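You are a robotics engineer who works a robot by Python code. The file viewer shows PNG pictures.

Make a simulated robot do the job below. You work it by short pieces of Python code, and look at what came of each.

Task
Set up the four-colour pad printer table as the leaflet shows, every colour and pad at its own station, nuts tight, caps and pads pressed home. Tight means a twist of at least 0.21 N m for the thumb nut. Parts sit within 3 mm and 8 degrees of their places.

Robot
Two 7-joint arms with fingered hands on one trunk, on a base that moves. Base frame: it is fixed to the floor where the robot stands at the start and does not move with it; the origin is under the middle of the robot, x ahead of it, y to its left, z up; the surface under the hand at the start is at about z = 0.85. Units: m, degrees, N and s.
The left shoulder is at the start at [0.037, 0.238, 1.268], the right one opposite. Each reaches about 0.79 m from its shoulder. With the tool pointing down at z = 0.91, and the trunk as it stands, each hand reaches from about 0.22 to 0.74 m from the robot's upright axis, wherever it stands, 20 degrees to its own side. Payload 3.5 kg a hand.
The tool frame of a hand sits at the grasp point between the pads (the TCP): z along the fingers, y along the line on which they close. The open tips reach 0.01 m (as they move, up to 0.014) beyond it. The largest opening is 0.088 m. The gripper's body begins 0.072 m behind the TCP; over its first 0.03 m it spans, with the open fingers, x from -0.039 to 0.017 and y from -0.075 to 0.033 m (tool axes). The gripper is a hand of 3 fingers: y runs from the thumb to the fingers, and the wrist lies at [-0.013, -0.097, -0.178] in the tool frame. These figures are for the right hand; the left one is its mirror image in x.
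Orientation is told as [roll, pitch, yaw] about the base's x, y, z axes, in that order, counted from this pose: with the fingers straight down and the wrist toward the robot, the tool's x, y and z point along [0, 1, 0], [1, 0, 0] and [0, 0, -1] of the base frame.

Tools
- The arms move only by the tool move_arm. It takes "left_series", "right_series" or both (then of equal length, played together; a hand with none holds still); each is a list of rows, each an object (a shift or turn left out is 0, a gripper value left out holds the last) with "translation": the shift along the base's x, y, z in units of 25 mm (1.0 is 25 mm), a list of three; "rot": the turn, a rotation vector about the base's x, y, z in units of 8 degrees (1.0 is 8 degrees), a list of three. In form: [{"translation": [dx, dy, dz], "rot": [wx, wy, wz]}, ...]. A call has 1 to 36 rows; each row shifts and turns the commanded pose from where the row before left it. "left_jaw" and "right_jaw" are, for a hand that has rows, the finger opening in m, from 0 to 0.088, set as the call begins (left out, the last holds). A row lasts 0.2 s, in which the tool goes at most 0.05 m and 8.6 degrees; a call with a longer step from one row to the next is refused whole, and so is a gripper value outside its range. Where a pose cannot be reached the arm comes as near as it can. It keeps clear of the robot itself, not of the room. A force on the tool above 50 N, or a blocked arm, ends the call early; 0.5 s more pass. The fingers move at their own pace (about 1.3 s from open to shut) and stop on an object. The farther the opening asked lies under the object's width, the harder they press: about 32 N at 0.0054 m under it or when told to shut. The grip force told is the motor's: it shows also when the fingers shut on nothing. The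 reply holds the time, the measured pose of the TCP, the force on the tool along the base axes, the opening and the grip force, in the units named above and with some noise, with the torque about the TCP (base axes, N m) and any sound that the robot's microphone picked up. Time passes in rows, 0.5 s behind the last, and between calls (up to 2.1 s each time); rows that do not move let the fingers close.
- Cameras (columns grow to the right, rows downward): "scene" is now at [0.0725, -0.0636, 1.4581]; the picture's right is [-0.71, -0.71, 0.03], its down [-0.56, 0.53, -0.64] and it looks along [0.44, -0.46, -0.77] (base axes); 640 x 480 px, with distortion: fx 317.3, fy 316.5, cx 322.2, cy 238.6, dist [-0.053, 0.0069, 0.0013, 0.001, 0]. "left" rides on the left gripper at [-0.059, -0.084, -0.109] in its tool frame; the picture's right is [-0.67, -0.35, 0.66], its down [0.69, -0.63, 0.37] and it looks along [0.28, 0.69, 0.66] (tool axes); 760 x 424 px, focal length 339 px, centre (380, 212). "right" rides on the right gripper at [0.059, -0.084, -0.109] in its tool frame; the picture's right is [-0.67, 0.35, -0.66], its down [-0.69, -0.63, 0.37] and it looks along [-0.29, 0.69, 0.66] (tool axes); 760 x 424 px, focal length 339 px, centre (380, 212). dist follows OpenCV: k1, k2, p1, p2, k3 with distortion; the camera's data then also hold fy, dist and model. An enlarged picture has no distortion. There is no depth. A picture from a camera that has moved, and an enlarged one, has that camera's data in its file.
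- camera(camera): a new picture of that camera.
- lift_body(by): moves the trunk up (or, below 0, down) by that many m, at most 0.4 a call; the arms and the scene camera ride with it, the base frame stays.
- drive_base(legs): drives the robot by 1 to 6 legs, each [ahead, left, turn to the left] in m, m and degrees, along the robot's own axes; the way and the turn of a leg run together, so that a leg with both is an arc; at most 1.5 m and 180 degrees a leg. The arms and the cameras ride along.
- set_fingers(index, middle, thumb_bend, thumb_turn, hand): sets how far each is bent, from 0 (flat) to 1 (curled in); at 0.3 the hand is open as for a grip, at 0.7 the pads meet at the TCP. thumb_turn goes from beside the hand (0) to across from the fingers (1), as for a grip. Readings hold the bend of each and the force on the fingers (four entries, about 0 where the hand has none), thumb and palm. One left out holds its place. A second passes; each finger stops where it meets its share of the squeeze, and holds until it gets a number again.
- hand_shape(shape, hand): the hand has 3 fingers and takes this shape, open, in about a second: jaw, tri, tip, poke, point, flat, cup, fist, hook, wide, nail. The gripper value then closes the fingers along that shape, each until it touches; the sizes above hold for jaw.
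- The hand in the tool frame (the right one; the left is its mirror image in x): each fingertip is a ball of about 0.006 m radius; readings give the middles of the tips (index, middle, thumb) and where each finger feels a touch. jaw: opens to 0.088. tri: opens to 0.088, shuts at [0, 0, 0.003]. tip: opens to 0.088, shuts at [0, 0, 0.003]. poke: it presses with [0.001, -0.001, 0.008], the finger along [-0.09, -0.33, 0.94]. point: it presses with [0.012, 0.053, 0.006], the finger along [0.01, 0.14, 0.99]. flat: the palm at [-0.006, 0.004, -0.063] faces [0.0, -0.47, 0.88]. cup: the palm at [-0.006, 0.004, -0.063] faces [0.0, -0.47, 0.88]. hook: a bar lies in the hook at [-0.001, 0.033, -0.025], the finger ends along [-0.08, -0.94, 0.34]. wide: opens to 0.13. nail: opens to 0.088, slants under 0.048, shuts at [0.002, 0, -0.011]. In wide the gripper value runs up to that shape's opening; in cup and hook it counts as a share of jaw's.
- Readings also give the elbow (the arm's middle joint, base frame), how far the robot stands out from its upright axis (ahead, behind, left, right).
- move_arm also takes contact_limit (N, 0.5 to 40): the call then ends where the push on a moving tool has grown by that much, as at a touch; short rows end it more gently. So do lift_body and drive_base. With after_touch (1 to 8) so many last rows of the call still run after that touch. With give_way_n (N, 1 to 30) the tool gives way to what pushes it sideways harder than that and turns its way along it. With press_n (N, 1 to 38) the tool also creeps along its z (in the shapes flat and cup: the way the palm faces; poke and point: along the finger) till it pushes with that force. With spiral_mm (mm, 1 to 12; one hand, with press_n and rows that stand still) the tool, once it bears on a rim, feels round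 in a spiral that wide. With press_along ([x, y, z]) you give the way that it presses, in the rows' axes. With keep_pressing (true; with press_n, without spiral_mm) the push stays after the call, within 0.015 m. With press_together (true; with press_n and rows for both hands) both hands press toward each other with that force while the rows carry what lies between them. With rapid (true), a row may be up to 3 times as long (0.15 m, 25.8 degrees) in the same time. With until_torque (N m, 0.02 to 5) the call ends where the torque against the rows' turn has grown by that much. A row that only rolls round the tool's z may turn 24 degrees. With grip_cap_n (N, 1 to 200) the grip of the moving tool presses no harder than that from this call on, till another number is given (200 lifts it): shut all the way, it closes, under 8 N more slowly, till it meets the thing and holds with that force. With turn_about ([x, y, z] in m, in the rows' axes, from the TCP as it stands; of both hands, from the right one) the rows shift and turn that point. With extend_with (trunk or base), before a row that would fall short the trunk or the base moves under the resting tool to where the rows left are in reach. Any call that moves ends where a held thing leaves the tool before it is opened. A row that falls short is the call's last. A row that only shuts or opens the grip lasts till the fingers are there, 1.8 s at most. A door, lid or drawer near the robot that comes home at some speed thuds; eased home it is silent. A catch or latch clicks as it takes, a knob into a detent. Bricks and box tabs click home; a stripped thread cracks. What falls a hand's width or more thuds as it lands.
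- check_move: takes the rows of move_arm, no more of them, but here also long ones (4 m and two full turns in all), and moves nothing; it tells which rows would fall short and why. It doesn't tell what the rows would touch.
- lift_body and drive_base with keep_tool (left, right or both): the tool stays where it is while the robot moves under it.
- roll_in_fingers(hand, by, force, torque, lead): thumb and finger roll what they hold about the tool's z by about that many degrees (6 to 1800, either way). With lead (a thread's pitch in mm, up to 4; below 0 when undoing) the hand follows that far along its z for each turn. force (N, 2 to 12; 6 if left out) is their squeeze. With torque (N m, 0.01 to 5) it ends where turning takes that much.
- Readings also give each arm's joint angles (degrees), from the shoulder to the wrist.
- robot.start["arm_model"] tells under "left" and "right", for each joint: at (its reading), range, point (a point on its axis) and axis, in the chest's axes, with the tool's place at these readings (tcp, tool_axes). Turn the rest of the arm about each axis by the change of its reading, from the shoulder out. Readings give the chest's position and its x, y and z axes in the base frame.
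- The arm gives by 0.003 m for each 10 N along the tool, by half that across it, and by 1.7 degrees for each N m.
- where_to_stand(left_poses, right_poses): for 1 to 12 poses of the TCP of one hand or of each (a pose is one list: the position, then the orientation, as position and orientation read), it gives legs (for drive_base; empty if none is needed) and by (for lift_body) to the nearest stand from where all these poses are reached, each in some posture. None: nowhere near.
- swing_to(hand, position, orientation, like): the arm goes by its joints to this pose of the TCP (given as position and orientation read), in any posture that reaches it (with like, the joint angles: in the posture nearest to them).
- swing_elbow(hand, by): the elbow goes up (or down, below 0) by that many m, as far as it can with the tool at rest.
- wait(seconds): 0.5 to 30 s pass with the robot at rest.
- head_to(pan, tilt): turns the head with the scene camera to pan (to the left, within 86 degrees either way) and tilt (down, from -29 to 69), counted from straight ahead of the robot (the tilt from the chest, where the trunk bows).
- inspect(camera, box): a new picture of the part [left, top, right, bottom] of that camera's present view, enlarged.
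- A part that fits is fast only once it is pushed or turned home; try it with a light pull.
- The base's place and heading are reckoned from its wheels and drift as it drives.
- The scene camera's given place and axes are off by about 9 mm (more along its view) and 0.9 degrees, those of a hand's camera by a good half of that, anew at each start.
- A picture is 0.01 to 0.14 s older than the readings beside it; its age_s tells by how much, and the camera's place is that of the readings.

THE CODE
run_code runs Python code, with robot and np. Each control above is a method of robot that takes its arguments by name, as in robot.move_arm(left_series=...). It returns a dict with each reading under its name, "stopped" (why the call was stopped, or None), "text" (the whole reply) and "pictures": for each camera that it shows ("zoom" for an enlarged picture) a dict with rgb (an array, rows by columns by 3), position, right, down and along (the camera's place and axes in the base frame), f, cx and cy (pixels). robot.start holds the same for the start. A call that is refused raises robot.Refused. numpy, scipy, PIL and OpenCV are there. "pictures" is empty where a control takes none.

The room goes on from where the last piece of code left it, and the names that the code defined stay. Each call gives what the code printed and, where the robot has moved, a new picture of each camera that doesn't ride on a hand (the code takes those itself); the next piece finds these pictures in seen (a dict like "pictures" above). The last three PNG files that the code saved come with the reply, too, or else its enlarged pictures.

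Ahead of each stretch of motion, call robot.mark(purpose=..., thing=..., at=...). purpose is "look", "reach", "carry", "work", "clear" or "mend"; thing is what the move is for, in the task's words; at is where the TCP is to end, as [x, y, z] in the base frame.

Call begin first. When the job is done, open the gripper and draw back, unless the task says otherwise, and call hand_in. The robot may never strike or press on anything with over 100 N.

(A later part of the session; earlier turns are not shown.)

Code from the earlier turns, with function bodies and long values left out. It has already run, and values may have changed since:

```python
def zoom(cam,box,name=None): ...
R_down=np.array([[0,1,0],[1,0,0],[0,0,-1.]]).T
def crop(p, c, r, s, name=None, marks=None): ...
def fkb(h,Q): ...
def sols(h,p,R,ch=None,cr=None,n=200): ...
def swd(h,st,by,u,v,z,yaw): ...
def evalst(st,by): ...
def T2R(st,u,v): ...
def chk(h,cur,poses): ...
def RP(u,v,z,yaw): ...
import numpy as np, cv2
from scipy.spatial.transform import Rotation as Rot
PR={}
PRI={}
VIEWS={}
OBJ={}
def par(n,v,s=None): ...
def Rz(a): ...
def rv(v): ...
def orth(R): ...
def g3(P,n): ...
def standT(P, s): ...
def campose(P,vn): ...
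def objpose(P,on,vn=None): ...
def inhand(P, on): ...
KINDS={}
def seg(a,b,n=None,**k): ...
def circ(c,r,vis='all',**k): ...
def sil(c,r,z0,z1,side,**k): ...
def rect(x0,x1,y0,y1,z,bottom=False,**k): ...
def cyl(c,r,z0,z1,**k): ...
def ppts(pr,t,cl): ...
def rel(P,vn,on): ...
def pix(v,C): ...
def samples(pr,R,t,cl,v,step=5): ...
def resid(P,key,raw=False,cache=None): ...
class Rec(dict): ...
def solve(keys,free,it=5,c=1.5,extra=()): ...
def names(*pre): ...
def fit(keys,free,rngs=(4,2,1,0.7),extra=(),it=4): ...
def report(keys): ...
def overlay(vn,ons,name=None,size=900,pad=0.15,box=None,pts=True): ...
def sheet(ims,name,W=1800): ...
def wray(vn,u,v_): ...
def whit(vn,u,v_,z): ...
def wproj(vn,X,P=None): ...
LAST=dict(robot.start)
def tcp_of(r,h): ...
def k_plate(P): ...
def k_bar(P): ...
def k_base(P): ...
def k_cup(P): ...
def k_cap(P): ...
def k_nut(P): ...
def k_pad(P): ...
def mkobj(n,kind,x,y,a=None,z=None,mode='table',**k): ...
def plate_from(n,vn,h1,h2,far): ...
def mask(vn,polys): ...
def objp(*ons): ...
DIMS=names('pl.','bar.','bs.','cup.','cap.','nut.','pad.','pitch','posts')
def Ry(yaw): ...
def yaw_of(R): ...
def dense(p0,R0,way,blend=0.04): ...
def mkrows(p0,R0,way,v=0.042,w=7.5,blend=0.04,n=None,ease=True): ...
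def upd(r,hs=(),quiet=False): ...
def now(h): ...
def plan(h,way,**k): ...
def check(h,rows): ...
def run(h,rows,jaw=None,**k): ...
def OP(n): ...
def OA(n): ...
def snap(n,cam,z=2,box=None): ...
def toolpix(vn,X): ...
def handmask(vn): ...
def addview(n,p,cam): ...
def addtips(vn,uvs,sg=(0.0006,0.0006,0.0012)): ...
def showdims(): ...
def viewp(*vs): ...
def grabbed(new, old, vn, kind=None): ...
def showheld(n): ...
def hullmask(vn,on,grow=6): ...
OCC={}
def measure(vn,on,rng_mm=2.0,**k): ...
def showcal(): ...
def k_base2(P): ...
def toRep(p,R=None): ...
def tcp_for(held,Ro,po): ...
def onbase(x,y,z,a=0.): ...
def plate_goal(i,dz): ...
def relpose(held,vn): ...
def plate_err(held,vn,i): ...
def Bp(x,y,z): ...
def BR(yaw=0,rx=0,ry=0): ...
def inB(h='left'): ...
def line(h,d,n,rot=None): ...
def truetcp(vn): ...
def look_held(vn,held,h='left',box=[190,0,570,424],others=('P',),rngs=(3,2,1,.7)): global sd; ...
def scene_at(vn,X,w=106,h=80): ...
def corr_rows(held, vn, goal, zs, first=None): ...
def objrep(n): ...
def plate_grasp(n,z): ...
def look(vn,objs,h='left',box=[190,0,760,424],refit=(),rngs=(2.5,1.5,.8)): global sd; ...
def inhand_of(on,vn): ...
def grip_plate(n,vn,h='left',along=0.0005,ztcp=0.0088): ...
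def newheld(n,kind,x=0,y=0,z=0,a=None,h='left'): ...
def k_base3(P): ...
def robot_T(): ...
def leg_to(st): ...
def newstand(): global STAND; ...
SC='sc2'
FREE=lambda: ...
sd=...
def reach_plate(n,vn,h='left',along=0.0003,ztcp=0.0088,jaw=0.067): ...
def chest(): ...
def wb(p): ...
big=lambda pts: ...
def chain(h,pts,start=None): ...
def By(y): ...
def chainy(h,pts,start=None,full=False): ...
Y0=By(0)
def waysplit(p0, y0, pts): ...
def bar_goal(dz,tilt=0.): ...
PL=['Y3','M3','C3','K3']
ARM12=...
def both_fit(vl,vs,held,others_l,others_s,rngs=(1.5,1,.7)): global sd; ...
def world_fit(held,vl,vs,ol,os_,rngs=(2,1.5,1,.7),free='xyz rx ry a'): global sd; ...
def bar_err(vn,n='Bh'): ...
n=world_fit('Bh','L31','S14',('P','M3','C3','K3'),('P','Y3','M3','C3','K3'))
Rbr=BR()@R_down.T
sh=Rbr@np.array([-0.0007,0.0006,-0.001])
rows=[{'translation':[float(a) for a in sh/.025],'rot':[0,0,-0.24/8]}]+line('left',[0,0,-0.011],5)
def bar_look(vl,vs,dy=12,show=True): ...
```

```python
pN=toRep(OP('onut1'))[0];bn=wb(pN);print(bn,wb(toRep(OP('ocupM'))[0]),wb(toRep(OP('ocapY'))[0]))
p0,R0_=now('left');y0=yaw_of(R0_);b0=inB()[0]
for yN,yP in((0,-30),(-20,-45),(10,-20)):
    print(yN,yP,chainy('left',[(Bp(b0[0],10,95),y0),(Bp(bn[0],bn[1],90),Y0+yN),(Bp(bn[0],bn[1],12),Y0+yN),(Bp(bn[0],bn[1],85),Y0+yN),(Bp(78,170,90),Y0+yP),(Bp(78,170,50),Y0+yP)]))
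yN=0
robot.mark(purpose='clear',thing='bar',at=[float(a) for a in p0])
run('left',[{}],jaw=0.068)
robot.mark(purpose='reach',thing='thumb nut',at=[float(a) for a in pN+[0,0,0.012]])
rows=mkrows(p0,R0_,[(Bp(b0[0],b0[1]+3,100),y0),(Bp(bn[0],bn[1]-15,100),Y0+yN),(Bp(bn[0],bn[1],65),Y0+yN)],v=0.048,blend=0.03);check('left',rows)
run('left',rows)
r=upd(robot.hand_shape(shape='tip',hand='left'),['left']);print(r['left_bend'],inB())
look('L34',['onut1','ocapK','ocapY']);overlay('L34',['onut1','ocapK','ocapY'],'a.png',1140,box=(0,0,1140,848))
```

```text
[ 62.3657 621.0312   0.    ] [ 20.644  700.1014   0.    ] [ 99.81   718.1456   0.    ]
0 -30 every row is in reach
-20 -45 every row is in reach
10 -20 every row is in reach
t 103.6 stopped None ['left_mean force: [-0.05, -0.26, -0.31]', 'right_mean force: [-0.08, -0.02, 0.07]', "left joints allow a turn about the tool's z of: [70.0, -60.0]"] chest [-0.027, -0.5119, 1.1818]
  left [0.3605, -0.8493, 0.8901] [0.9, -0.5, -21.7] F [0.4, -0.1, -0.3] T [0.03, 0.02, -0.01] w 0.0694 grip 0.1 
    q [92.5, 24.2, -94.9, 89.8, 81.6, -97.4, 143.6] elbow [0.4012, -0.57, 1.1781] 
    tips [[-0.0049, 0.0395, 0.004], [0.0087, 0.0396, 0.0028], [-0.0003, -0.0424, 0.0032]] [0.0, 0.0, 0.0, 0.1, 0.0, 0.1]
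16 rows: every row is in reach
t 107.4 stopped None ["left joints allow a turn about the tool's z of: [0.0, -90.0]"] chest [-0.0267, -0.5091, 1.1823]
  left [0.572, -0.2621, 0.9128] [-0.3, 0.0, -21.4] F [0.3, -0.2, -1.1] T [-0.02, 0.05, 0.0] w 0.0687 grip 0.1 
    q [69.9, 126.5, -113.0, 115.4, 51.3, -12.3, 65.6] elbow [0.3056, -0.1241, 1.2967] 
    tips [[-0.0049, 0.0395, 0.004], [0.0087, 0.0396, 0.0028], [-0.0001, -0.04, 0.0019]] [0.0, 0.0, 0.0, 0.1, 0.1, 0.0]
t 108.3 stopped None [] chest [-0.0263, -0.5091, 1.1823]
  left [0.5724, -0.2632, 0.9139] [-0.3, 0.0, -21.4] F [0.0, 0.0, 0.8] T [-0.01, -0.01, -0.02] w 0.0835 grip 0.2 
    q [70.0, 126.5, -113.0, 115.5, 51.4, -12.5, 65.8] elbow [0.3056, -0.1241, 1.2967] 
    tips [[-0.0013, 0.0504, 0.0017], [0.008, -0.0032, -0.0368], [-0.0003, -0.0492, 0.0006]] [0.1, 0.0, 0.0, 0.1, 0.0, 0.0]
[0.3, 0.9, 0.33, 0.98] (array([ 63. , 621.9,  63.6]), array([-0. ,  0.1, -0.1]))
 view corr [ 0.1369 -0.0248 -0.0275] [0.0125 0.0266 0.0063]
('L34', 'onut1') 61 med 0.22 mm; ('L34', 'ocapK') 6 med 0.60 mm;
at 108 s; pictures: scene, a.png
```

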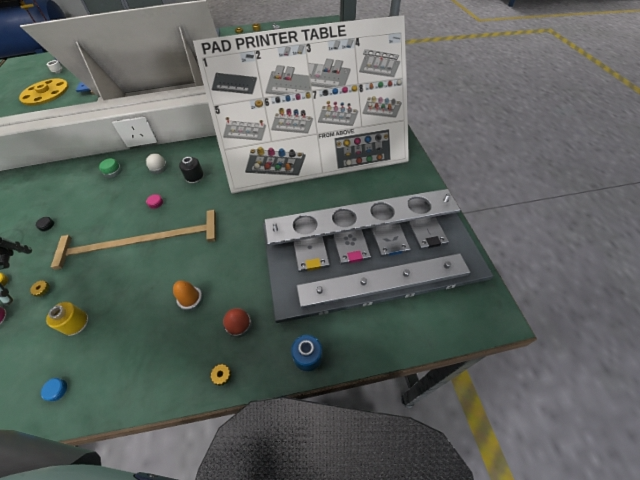

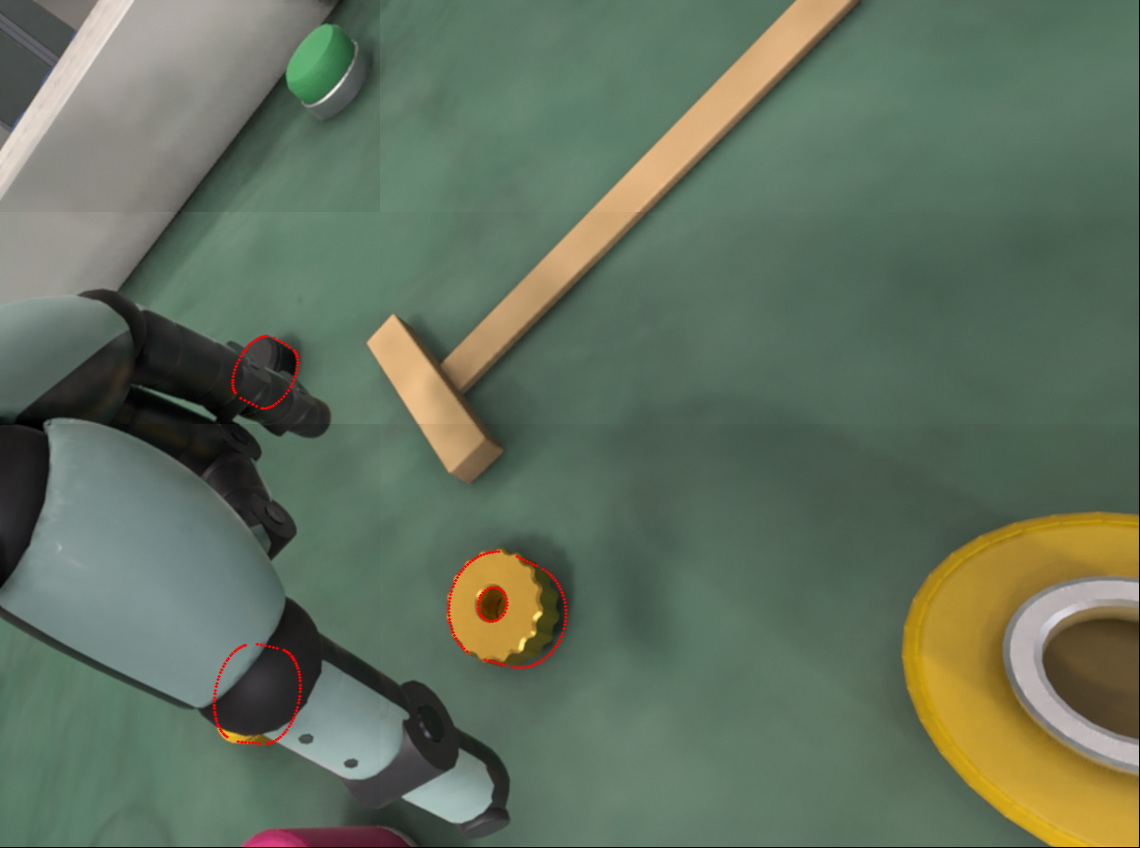

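```python
par('nut.z0',0.004,0.003);par('nut.br',0.008,0.003);DIMS+=['nut.z0']
def k_nut(P):
    R,H=P['nut.R'],P['nut.H']
    return [circ((0,0,P['nut.z0']),R,'near',tag='bot',w=.6),circ((0,0,H),R,'far',tag='top',w=.8),circ((0,0,H),P['nut.hr'],tag='hole')]+cyl((0,0),R,P['nut.z0'],H,tag='body',w=.4)+[circ((0,0,0),P['nut.br'],'near',tag='boss',draw=True)]
KINDS['nut']=k_nut
u=wproj('L34',OP('onut1')+[0,0,.008])/2+[190,0]
p=zoom('left',[u[0]-63,u[1]-35,u[0]+63,u[1]+35]);addview('L35',p,'left')
KN1=[('L35','onut1'),('L23','onut1'),('L2','onut1'),('L1','onut1'),('L0','onut1'),('R0','onut1'),('S0','onut1'),('S9','onut1'),('S9','onut2'),('S0','onut2'),('S3','onut2')]
for i in range(3): PR['L35.t%d'%i]=PR['L34.t%d'%i];PR['L35.r%d'%i]=PR['L34.r%d'%i]
sd=fit(KN1,objp('onut1','onut2')+['nut.R','nut.H','nut.hr','nut.z0'],rngs=(2,1.5,1));print({k:round(PR[k]*1e3,2) for k in names('nut.')});report(KN1)
sheet([overlay(v,[o],None,560,pad=.25) for v,o in(('L35','onut1'),('L23','onut1'),('L2','onut1'),('S9','onut2'),('L0','onut1'),('R0','onut1'))],'a.png');inhand_of('onut1','L34')
```

```text
{'nut.R': np.float64(14.23), 'nut.H': np.float64(13.7), 'nut.hr': np.float64(4.46), 'nut.z0': np.float64(4.54), 'nut.br': 8.0}
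('L35', 'onut1') 126 med 0.27 mm; ('L23', 'onut1') 48 med 0.20 mm; ('L2', 'onut1') 46 med 0.18 mm; ('L1', 'onut1') 44 med 0.26 mm; ('L0', 'onut1') 77 med 0.32 mm; ('R0', 'onut1') 51 med 0.24 mm; ('S0', 'onut1') 44 med 0.27 mm; ('S9', 'onut1') 65 med 0.26 mm; ('S9', 'onut2') 65 med 0.37 mm; ('S0', 'onut2') 47 med 0.23 mm; ('S3', 'onut2') 57 med 0.39 mm; 
onut1 in hand frame (across, along, up) mm [ -0.4  -0.6 -63.5] angles [ 0.  -0.1 21.2]
at 108 s; pictures: a.png
```

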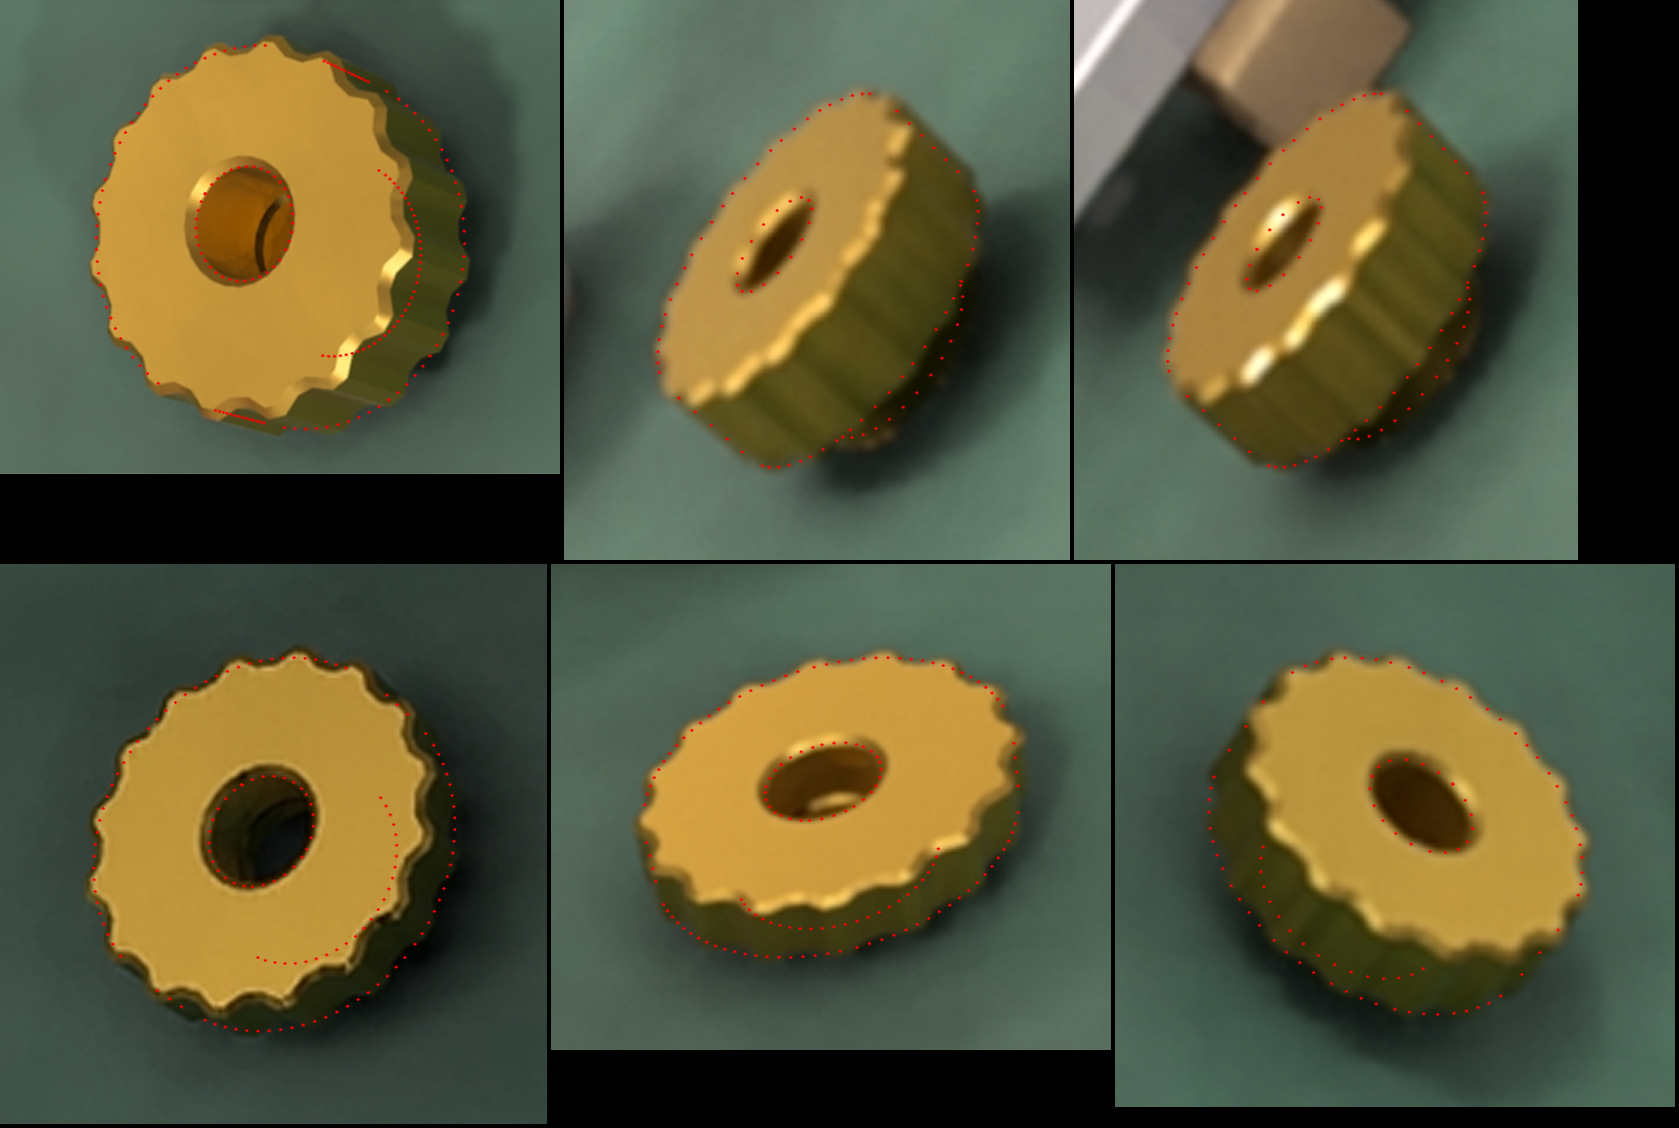

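```python
def reach_round(n,vn,ztcp,jaw,h='left',along=0.,v=0.022):
    pt,Rt=truetcp(vn);p=toRep(OP(n))[0];R=Ry(yaw_of(Rt));g=np.r_[(p-R@[along,0,0])[:2],PR['zt']+ztcp]
    hi=min(0.02,(pt[2]-g[2])*0.5)
    run(h,mkrows(pt,Rt,[(g+[0,0,hi],R),(g,R)],v=v,blend=0.01),jaw=jaw);print(inB(h))
reach_round('onut1','L34',0.0123,0.04,along=-0.0004)
look('L36',['onut1','ocapK'],box=[190,0,570,424]);inhand_of('onut1','L36')
overlay('L36',['onut1'],'a.png',800,box=(150,300,650,800))
```

```text
t 110.2 stopped None ["left joints allow a turn about the tool's z of: [310.0, -90.0]"] chest [-0.0262, -0.5091, 1.1823]
  left [0.5703, -0.2632, 0.8641] [0.2, 0.1, -21.4] F [0.2, -0.2, 0.2] T [0.01, -0.04, -0.02] w 0.0402 grip 0.2 
    q [98.2, 122.8, -144.7, 110.6, 25.7, -14.2, 86.6] elbow [0.3226, -0.1187, 1.2632] 
    tips [[-0.0002, 0.0251, 0.003], [0.0079, -0.0032, -0.0403], [0.0004, -0.0258, 0.0021]] [0.0, 0.0, 0.0, 0.1, 0.0, 0.0]
(array([ 61.9, 620.6,  13.2]), array([ 0.2,  0.1, -0.1]))
 view corr [-0.0278  0.2822 -0.0482] [-0.0317 -0.0039 -0.0023]
('L36', 'onut1') 58 med 0.23 mm; ('L36', 'ocapK') 16 med 0.16 mm; 
onut1 in hand frame (across, along, up) mm [  0.7   0.1 -13.1] angles [-0.2 -0.  21.2]
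at 110 s; pictures: scene, a.png
```

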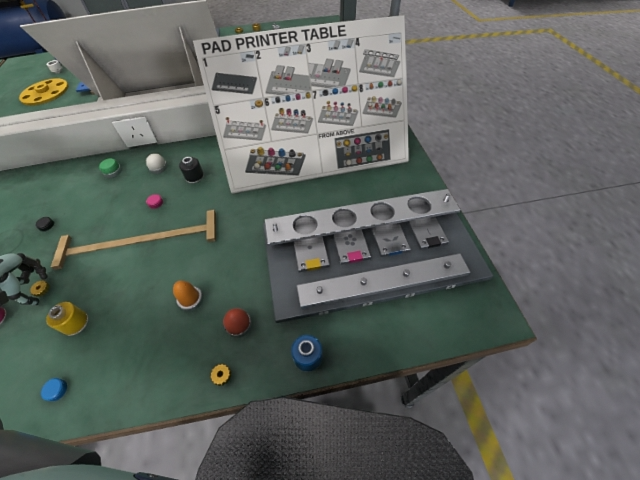

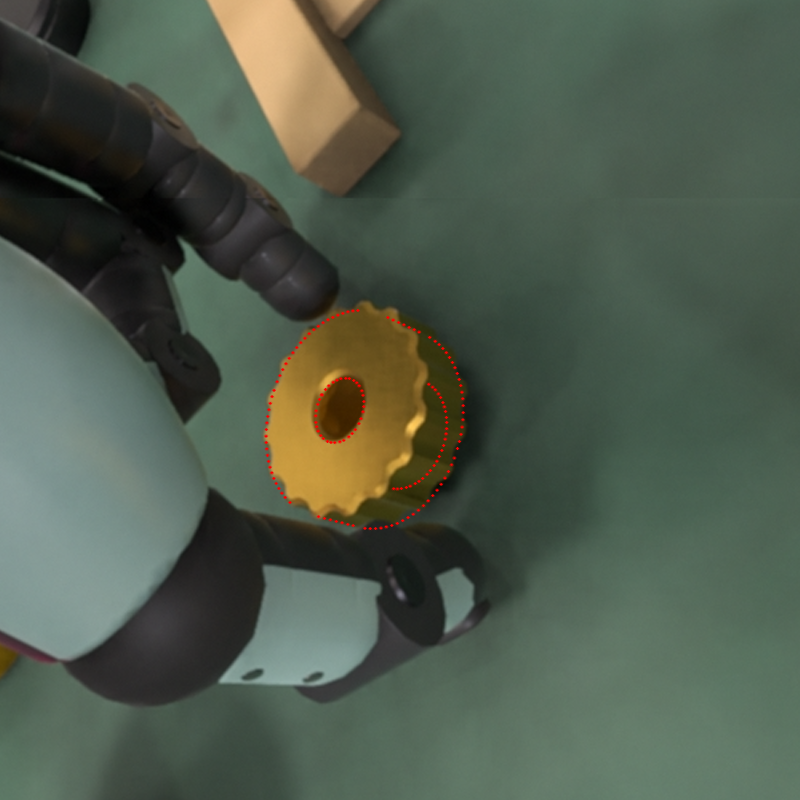

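```python
run('left',line('left',[0,0,-0.0012],1)+[{}],jaw=0.0,grip_cap_n=12);print(inB(),LAST.get('left_touch'))
newheld('N1','nut',0,0,-0.012);PRI['N1.rx']=(0,.03);PRI['N1.ry']=(0,.03);PRI['N1.x']=(0,0.001)
look_held('L37','N1',others=('ocapK',))
overlay('L37',['N1'],'a.png',700,box=(200,350,600,750))
```

```text
t 111.0 stopped None ['left_touch: [[0.0005, 0.0168, 0.0034], -, [0.0003, -0.0141, 0.0019]]', "left joints allow a turn about the tool's z of: [310.0, -90.0]"] chest [-0.0268, -0.509, 1.1827]
  left [0.571, -0.2645, 0.8625] [0.2, 0.1, -21.4] F [-0.2, 0.1, 0.4] T [0.0, 0.03, 0.0] w 0.031 grip 2.4 
    q [97.9, 121.9, -145.0, 110.4, 21.7, -14.0, 91.1] elbow [0.3281, -0.1213, 1.2625] 
    tips [[-0.0003, 0.021, 0.0037], [0.0079, -0.0032, -0.0403], [0.0003, -0.0205, 0.0023]] [0.6, 0.1, 0.1, 0.0, 0.7, 0.0]
(array([ 62.4, 619.8,  12.1]), array([ 0.3,  0. , -0.1])) [[0.0005, 0.0168, 0.0034], None, [0.0003, -0.0141, 0.0019]]
N1 xyz mm [  0.03  -0.07 -10.25] rx,ry,a [0.02 0.2  0.  ] sd [0.94, 0.88, 1.17]
 view corr [0.0957 0.2115 0.0764] [-0.0531  0.0287 -0.0111]
('L37', 'N1') 49 med 0.21 mm; ('L37', 'ocapK') 16 med 0.10 mm;
at 111 s; pictures: scene, a.png
```

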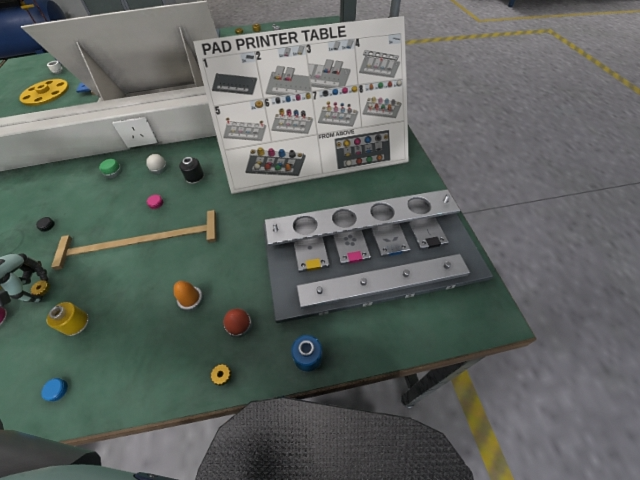

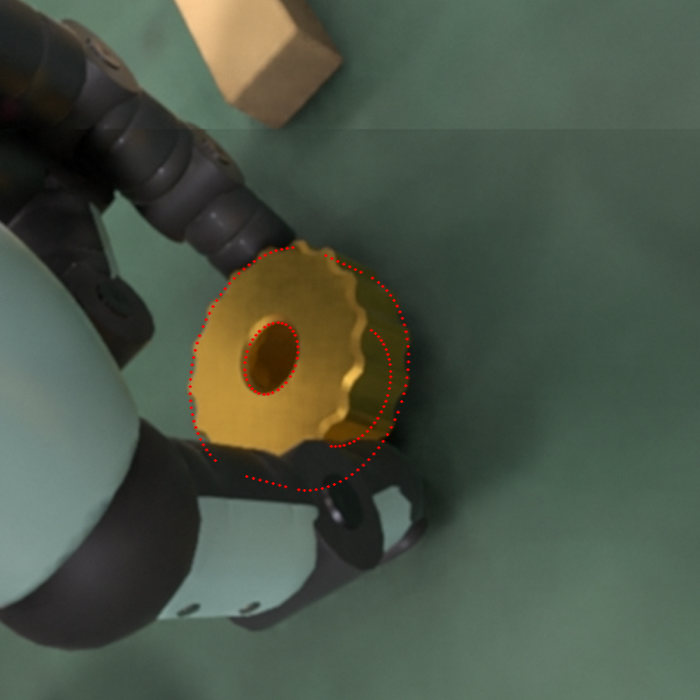

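```python
par('N1.z',-0.0121,0.0004);PRI['N1.x']=(0,0.002);sd=fit([('L37','N1')],objp('N1'),rngs=(2,1,.7));showheld('N1')
# placed bar as a fixed object
R_,p_=objpose(PR,'Bhw');mkobj('B3','bar',p_[0],p_[1],PR['Bhw.a'],PR['Bhw.z'],skip=('bot','hole'))
def round_goal(held,x,y,z,yaw):
    # upright hand at this yaw, with the held thing's base centre at base coords (m)
    R=BR(yaw);return Bp(x*1e3,y*1e3,z*1e3)-R@inhand(PR,held)[1],R
ZT=PR['bs.T']+PR['bs.th']
pg,Rg=round_goal('N1',PR['bs.pu'],PR['posts'],ZT+0.007,-55)
robot.mark(purpose='carry',thing='thumb nut',at=[float(a) for a in pg-[0,0,0.008]])
p0,R0_=now('left');b0=inB()[0]
rows=[{}]+mkrows(p0,R0_,[(Bp(b0[0],b0[1]-10,95),Y0-3),(pg+[0,0,0.028],Rg),(pg,Rg)],v=0.045,blend=0.025);check('left',rows)
run('left',rows);print(inB(),LAST.get('left_touch'))
def round_look(held,vl,vs,X,h='left',ol=('P','B3','Y3','M3','C3','K3'),rngs=(2.5,1.5,1,.7),w=106):
    global sd
    OCC[(vl,'P')]=PL+['B3']+EXTRA_OCC;OCC[(vs,'P')]=PL+['B3']+EXTRA_OCC
    for o in PL: OCC[(vl,o)]=['B3']+EXTRA_OCC;OCC[(vs,o)]=['B3']+EXTRA_OCC
    OCC[(vl,'B3')]=list(EXTRA_OCC);OCC[(vs,'B3')]=list(EXTRA_OCC)
    look_held(vl,held,h=h,box=[190,0,760,424],others=ol,rngs=rngs)
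    scene_at(vs,X,w,w*.75);VIEWS[vs]['held']=[held];VIEWS[vs]['tcp'][h]=truetcp(vl)
    fit([(vs,o) for o in ol],viewp(vs),rngs=(1.5,1,.7))
    sheet([overlay(vl,[held]+list(ol),None,1000,box=(0,0,1140,848)),overlay(vs,[held]+list(ol),None,780,box=(0,0,640,480))],'a.png')
EXTRA_OCC=[]
round_look('N1','L38','S17',Bp(60,150,50))
def round_err(n,vn,x,y,z):
    R,q=relpose(n,vn);e=q+[0,0,PR['bs.T']]-[x,y,z];print('  offset mm',np.round(e*1e3,2),'lean',np.round(np.degrees(R[:2,2]),1));return e
e=round_err('N1','L38',PR['bs.pu'],PR['posts'],ZT)
```

```text
N1 xyz mm [  1.43   0.93 -12.05] rx,ry,a [0.09 0.29 0.  ] sd [0.55, 0.54, 0.39]
15 rows: every row is in reach
t 114.5 stopped None ['left_touch: [[0.0004, 0.0155, 0.0032], -, [0.0005, -0.0124, 0.0036]]', "left joints allow a turn about the tool's z of: [280.0, -70.0]"] chest [-0.0265, -0.5104, 1.1829]
  left [0.4192, -0.6888, 0.9279] [-0.4, -0.2, -76.0] F [-0.6, -1.0, -0.2] T [-0.01, -0.03, 0.01] w 0.0243 grip 12.2 
    q [74.2, 71.8, -81.0, 122.8, 66.9, -52.0, 62.6] elbow [0.4713, -0.3221, 1.1905] 
    tips [[-0.001, 0.0191, 0.0032], [0.007, -0.0018, -0.049], [-0.0001, -0.0175, 0.001]] [10.2, 0.1, 0.1, 0.0, 10.3, 0.0]
(array([ 74.8, 169.3,  78. ]), array([ -0.2,  -0.2, -54.9])) [[0.0004, 0.0155, 0.0032], None, [0.0005, -0.0124, 0.0036]]
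N1 xyz mm [  1.53   2.12 -12.05] rx,ry,a [-0.06  0.45  0.  ] sd [0.54, 0.53, 0.39]
 view corr [ 1.0121  0.6164 -0.3637] [-0.0276  0.0629  0.0366]
('L38', 'N1') 51 med 0.21 mm; ('L38', 'P') 125 med 0.13 mm; ('L38', 'B3') 211 med 0.26 mm; ('L38', 'Y3') 121 med 0.19 mm; ('L38', 'M3') 90 med 0.28 mm; ('L38', 'C3') 19 med 0.42 mm; 
  offset mm [-1.34 -0.13  7.18] lean [ 0.4 -0.1]
at 114 s; pictures: scene, a.png
```

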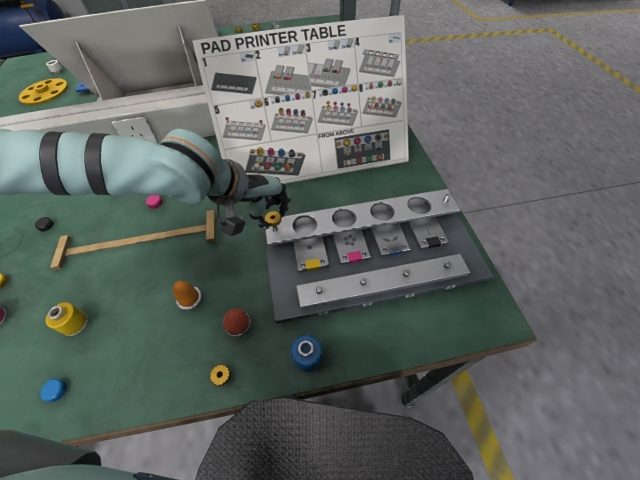

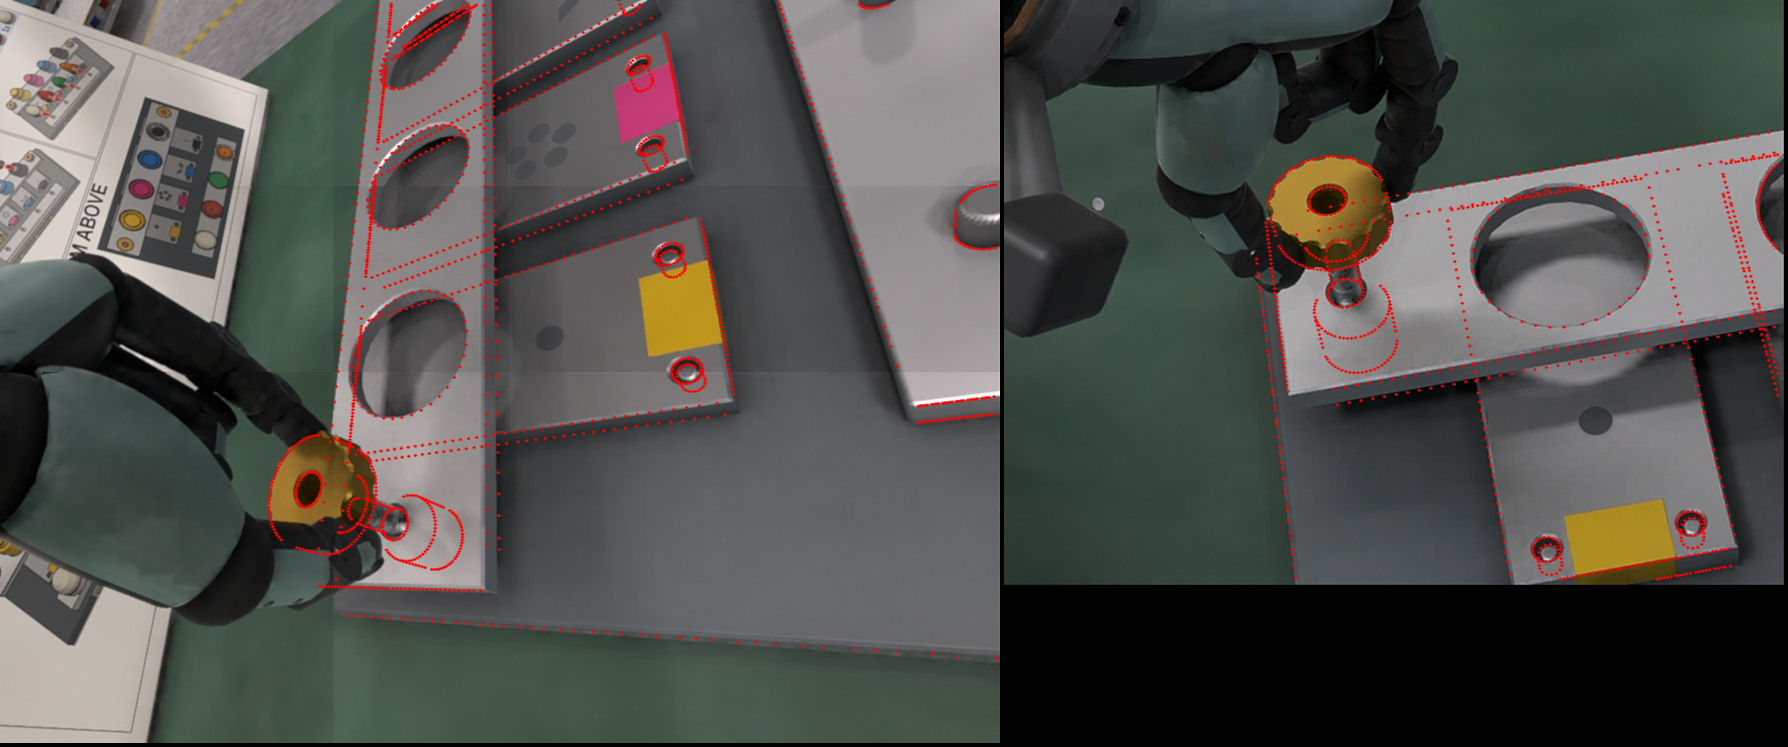

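```python
OL=('P','B3','Y3','M3','C3','K3')
sd=fit([('S17',o) for o in OL]+[('L38',o) for o in OL],viewp('S17','L38')+objp('B3'),rngs=(1.5,1,.7));print(relpose('B3','S17')[1]*1e3,OA('B3')-OA('P'),np.degrees([PR.get('B3.rx',0),PR.get('B3.ry',0)]))
n=world_fit('N1','L38','S17',OL,OL);e=round_err(n,'L38',PR['bs.pu'],PR['posts'],ZT);inhand_of(n,'L38')
sheet([overlay('L38',[n,'P'],None,800,box=(270,450,530,710)),overlay('S17',[n,'P'],None,800,box=(180,100,380,320))],'a.png')
```

```text
[76.5962  0.3842 16.432 ] -0.23622767568816272 [0. 0.]
('L38', 'N1w') 51 med 0.22 mm; ('S17', 'N1w') 60 med 0.28 mm; 
 view corr [ 0.8879  0.5701 -0.4672] [-0.063   0.0829  0.0562] sd mm [np.float64(0.93), np.float64(0.63), np.float64(1.11)]
  offset mm [-1.43 -0.03  7.44] lean [ 0.6 -0.2]
N1w in hand frame (across, along, up) mm [  1.5   2.  -11.9] angles [ 0.5  0.3 76. ]
at 114 s; pictures: a.png
```

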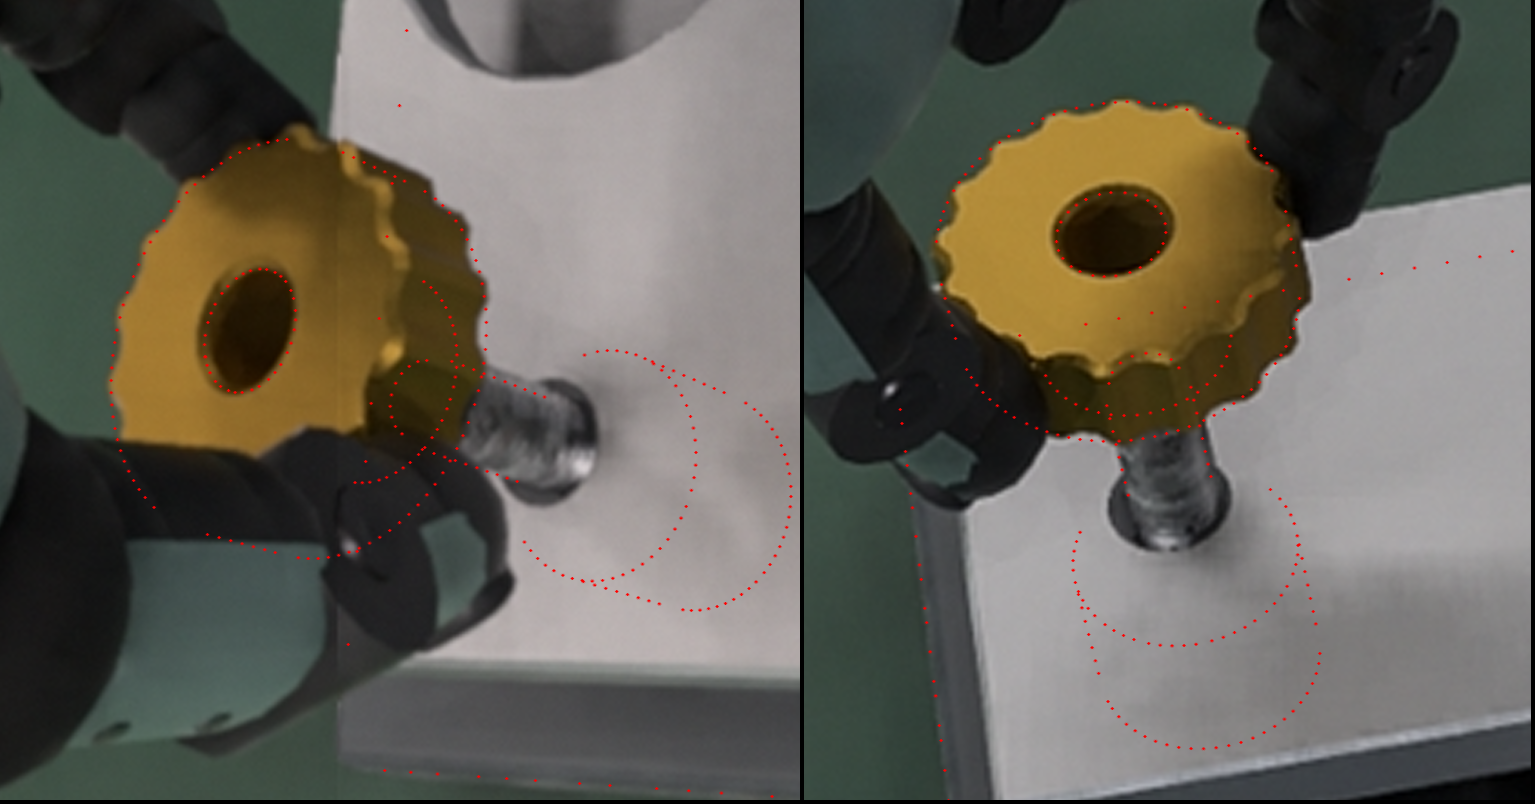

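```python
def shift_down(h,e,dz,steps):
    sh=Rbr@np.array([-e[0],-e[1],0.]);return [{'translation':[float(sh[0]/.025),float(sh[1]/.025),float(-dz/.025)]}]+[{'translation':[0,0,float(-s/.025)]} for s in steps]
run('left',shift_down('left',e,0.002,[0.003]+[0.002]*8),contact_limit=3);print(inB(),LAST.get('left_touch'))
round_look('N1','L39','S18',Bp(60,150,50))
e=round_err('N1','L39',PR['bs.pu'],PR['posts'],ZT)
sheet([overlay('L39',['N1','P'],None,700,box=(270,450,530,710)),overlay('S18',['N1','P'],None,700,box=(180,100,380,320))],'a.png')
```

```text
t 116.8 stopped stopped in row 9 (left hand): the force on the tool changed by as much as was asked; the commanded pose now lies on the row's line, as far along as the tool got ['left_touch: [[0.0002, 0.0164, 0.0033], -, [-0.0005, -0.0133, 0.003]]', "left joints allow a turn about the tool's z of: [20.0, -70.0]", "stopped in row 9 (left hand): the force on the tool changed by as much as was asked; the commanded pose now lies on the row's line, as far along as the tool got"] chest [-0.0263, -0.5096, 1.1836]
  left [0.4208, -0.6895, 0.9104] [-0.4, -0.2, -76.0] F [-1.5, -2.9, -1.1] T [-0.04, 0.02, -0.04] w 0.0243 grip 11.3 
    q [71.8, 70.7, -81.1, 121.4, 63.9, -50.6, 62.4] elbow [0.4729, -0.3232, 1.1817] 
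    tips [[-0.001, 0.0191, 0.0032], [0.007, -0.0018, -0.049], [-0.0008, -0.0172, 0.0024]] [11.2, 0.1, 0.0, 0.0, 10.0, 0.0]
(array([ 76.7, 171. ,  61. ]), array([ -0.4,  -0.2, -54.6])) [[0.0002, 0.0164, 0.0033], None, [-0.0005, -0.0133, 0.003]]
N1 xyz mm [  1.54   0.98 -12.05] rx,ry,a [0.06 0.18 0.  ] sd [0.54, 0.52, 0.39]
 view corr [ 1.0381  0.0166 -0.038 ] [0.0894 0.1777 0.162 ]
('L39', 'N1') 52 med 0.17 mm; ('L39', 'P') 98 med 0.18 mm; ('L39', 'B3') 197 med 0.12 mm; ('L39', 'Y3') 118 med 0.24 mm; ('L39', 'M3') 91 med 0.24 mm; ('L39', 'C3') 12 med 0.47 mm; 
  offset mm [-0.51 -0.08 -9.9 ] lean [0.3 0.1]
at 117 s; pictures: scene, a.png
```

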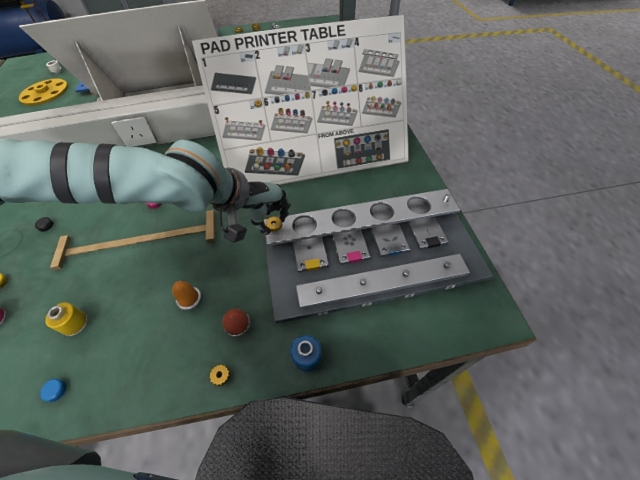

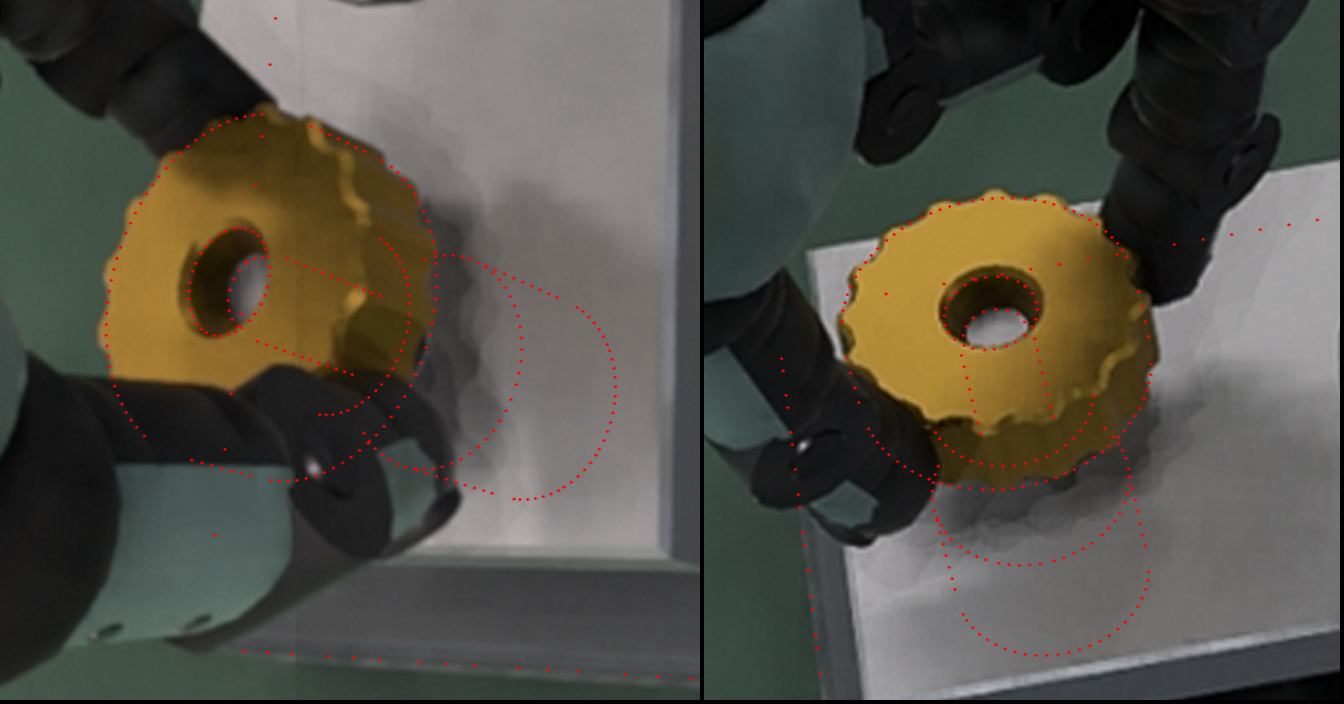

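```python
robot.mark(purpose='work',thing='thumb nut',at=[float(a) for a in now('left')[0]-[0,0,0.006]])
run('left',line('left',[-0.0003,-0.0006,0],1)+[{}]*3,press_n=3.5);print(inB(),LAST.get('left_touch'))
round_look('N1','L40','S19',Bp(60,150,50))
e=round_err('N1','L40',PR['bs.pu'],PR['posts'],ZT)
sheet([overlay('L40',['N1','P'],None,700,box=(270,450,530,710)),overlay('S19',['N1','P'],None,700,box=(180,100,380,320))],'a.png')
```

```text
t 117.8 stopped None ['left_mean force: [-1.33, 0.07, 2.58]', 'left_touch: [[-0.0008, 0.0153, 0.0026], -, [0.0003, -0.0139, 0.0036]]', 'right_mean force: [-0.19, 0.13, 0.09]', "left joints allow a turn about the tool's z of: [20.0, -70.0]"] chest [-0.0268, -0.5093, 1.1837]
  left [0.4223, -0.6898, 0.9103] [-0.4, -0.2, -76.0] F [-1.6, -0.9, 3.0] T [0.0, 0.01, -0.04] w 0.0241 grip 12.0 
    q [71.7, 70.5, -81.1, 121.2, 63.7, -50.6, 62.4] elbow [0.4701, -0.3266, 1.1798] 
    tips [[-0.001, 0.0191, 0.0032], [0.007, -0.0018, -0.049], [-0.0008, -0.0172, 0.0024]] [10.8, 0.0, 0.0, 0.0, 11.0, 0.0]
(array([ 77.2, 169.8,  60.2]), array([ -0.3,  -0.2, -54.7])) [[-0.0008, 0.0153, 0.0026], None, [0.0003, -0.0139, 0.0036]]
N1 xyz mm [  1.56   1.61 -12.05] rx,ry,a [0.13 0.14 0.  ] sd [0.54, 0.52, 0.39]
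 view corr [ 1.0412  0.2505 -0.4447] [0.0362 0.1362 0.0648]
('L40', 'N1') 52 med 0.13 mm; ('L40', 'P') 97 med 0.17 mm; ('L40', 'B3') 195 med 0.11 mm; ('L40', 'Y3') 120 med 0.25 mm; ('L40', 'M3') 88 med 0.30 mm; ('L40', 'C3') 12 med 0.38 mm; 
  offset mm [  0.29  -0.34 -10.47] lean [0.2 0.1]
at 118 s; pictures: scene, a.png
```

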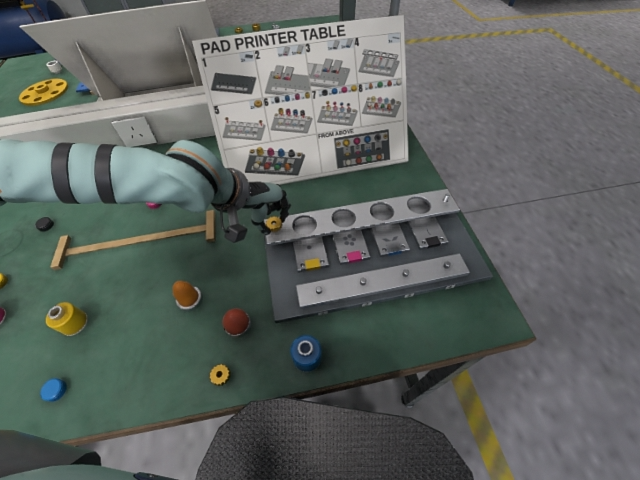

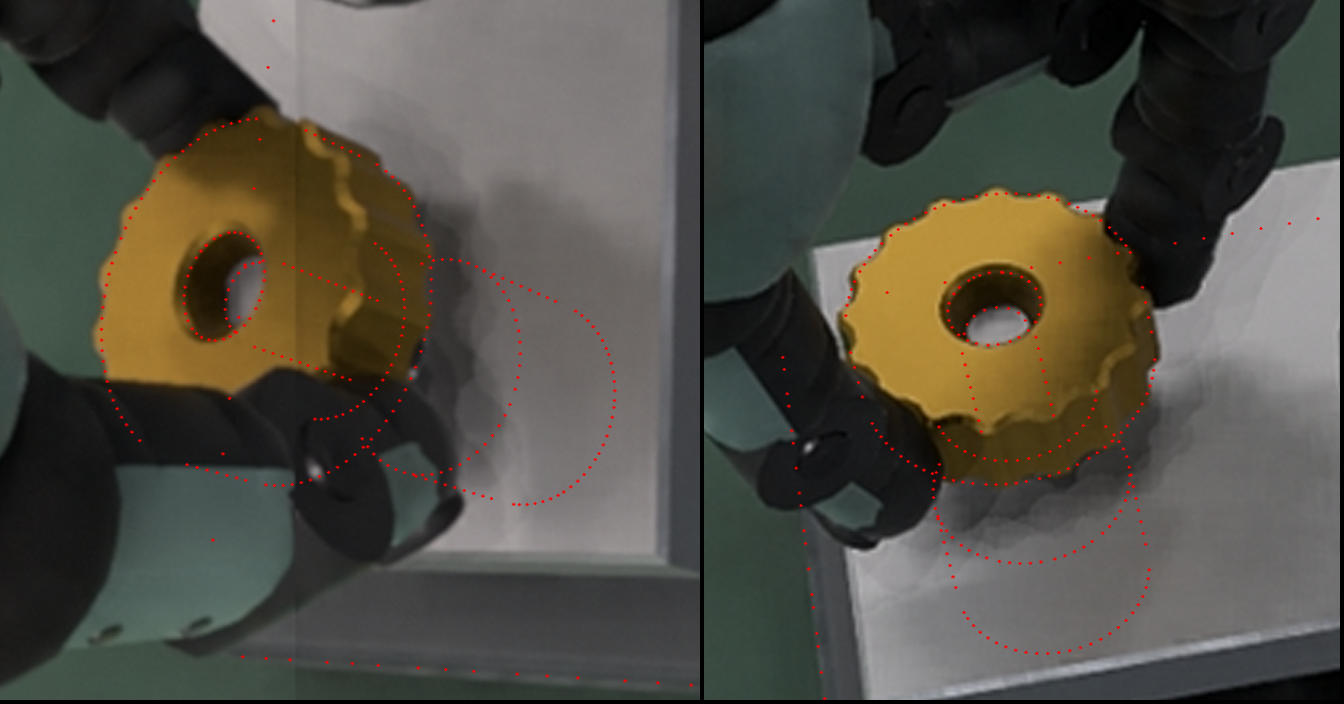

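```python
r=upd(robot.roll_in_fingers(hand='left',by=720,force=7,torque=0.32,lead=1.25),['left']);print(inB())
def nut_height(n,vl,vs,y,h='left'):
    global sd
    snap(vl,h,2,[190,0,760,424] if h=='left' else [0,0,570,424]);scene_at(vs,Bp(60,y*1e3*.9,50))
    for v in(vl,vs):
        OCC[(v,'P')]=PL+['B3'];VIEWS[v]['held']=[n]
        for o in PL: OCC[(v,o)]=['B3']
    for i in range(3): PRI[vl+'.t%d'%i]=(0,0.0006);PRI[vl+'.r%d'%i]=(0,np.radians(0.13))
    fit([(v,o) for v in(vl,vs) for o in OL],viewp(vl,vs),rngs=(2,1.2,.7))
    best=None
    for z in np.arange(0.040,0.0495,0.0015):
        PR[n+'.z']=z;fit([(vl,n),(vs,n)],[n+'.z'],rngs=(1.2,.8));rr=np.concatenate([resid(PR,(v,n),True)[0] for v in(vl,vs)]);sc=np.sum(np.exp(-(rr/.4)**2))
        if best is None or sc>best[0]: best=(sc,PR[n+'.z'])
    PR[n+'.z']=best[1];print(' nut bottom above bar top: %.2f mm'%((best[1]-PR['B3.z']-PR['bar.T'])*1e3))
    sheet([overlay(vl,[n],None,600,pad=.5),overlay(vs,[n],None,600,pad=.5)],'a.png')
p_=onbase(PR['bs.pu'],PR['posts'],0)[1];mkobj('NL','nut',p_[0],p_[1],None,0.045)
nut_height('NL','L41','S20',PR['posts'])
```

```text
t 157.7 stopped None ['fingers rolled: 719.0', 'strokes: 20'] chest [-0.0262, -0.5092, 1.1836]
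  left [0.422, -0.689, 0.9068] [-0.4, -0.2, -76.0] F [-0.1, -0.3, 1.4] T [0.04, -0.01, 0.01] w 0.0312 grip 0.1 
    q [71.3, 70.2, -81.2, 120.9, 63.1, -50.5, 62.6] elbow [0.4722, -0.3242, 1.1764] 
    tips [[-0.0002, 0.0227, 0.0033], [0.0068, -0.0019, -0.0435], [-0.0008, -0.0215, 0.0028]] [0.0, 0.0, 0.0, 0.0, 0.1, 0.0]
(array([ 77.1, 169.8,  56.4]), array([ -0.3,  -0.2, -54.6]))
 nut bottom above bar top: 3.42 mm
at 158 s; pictures: scene, a.png
```

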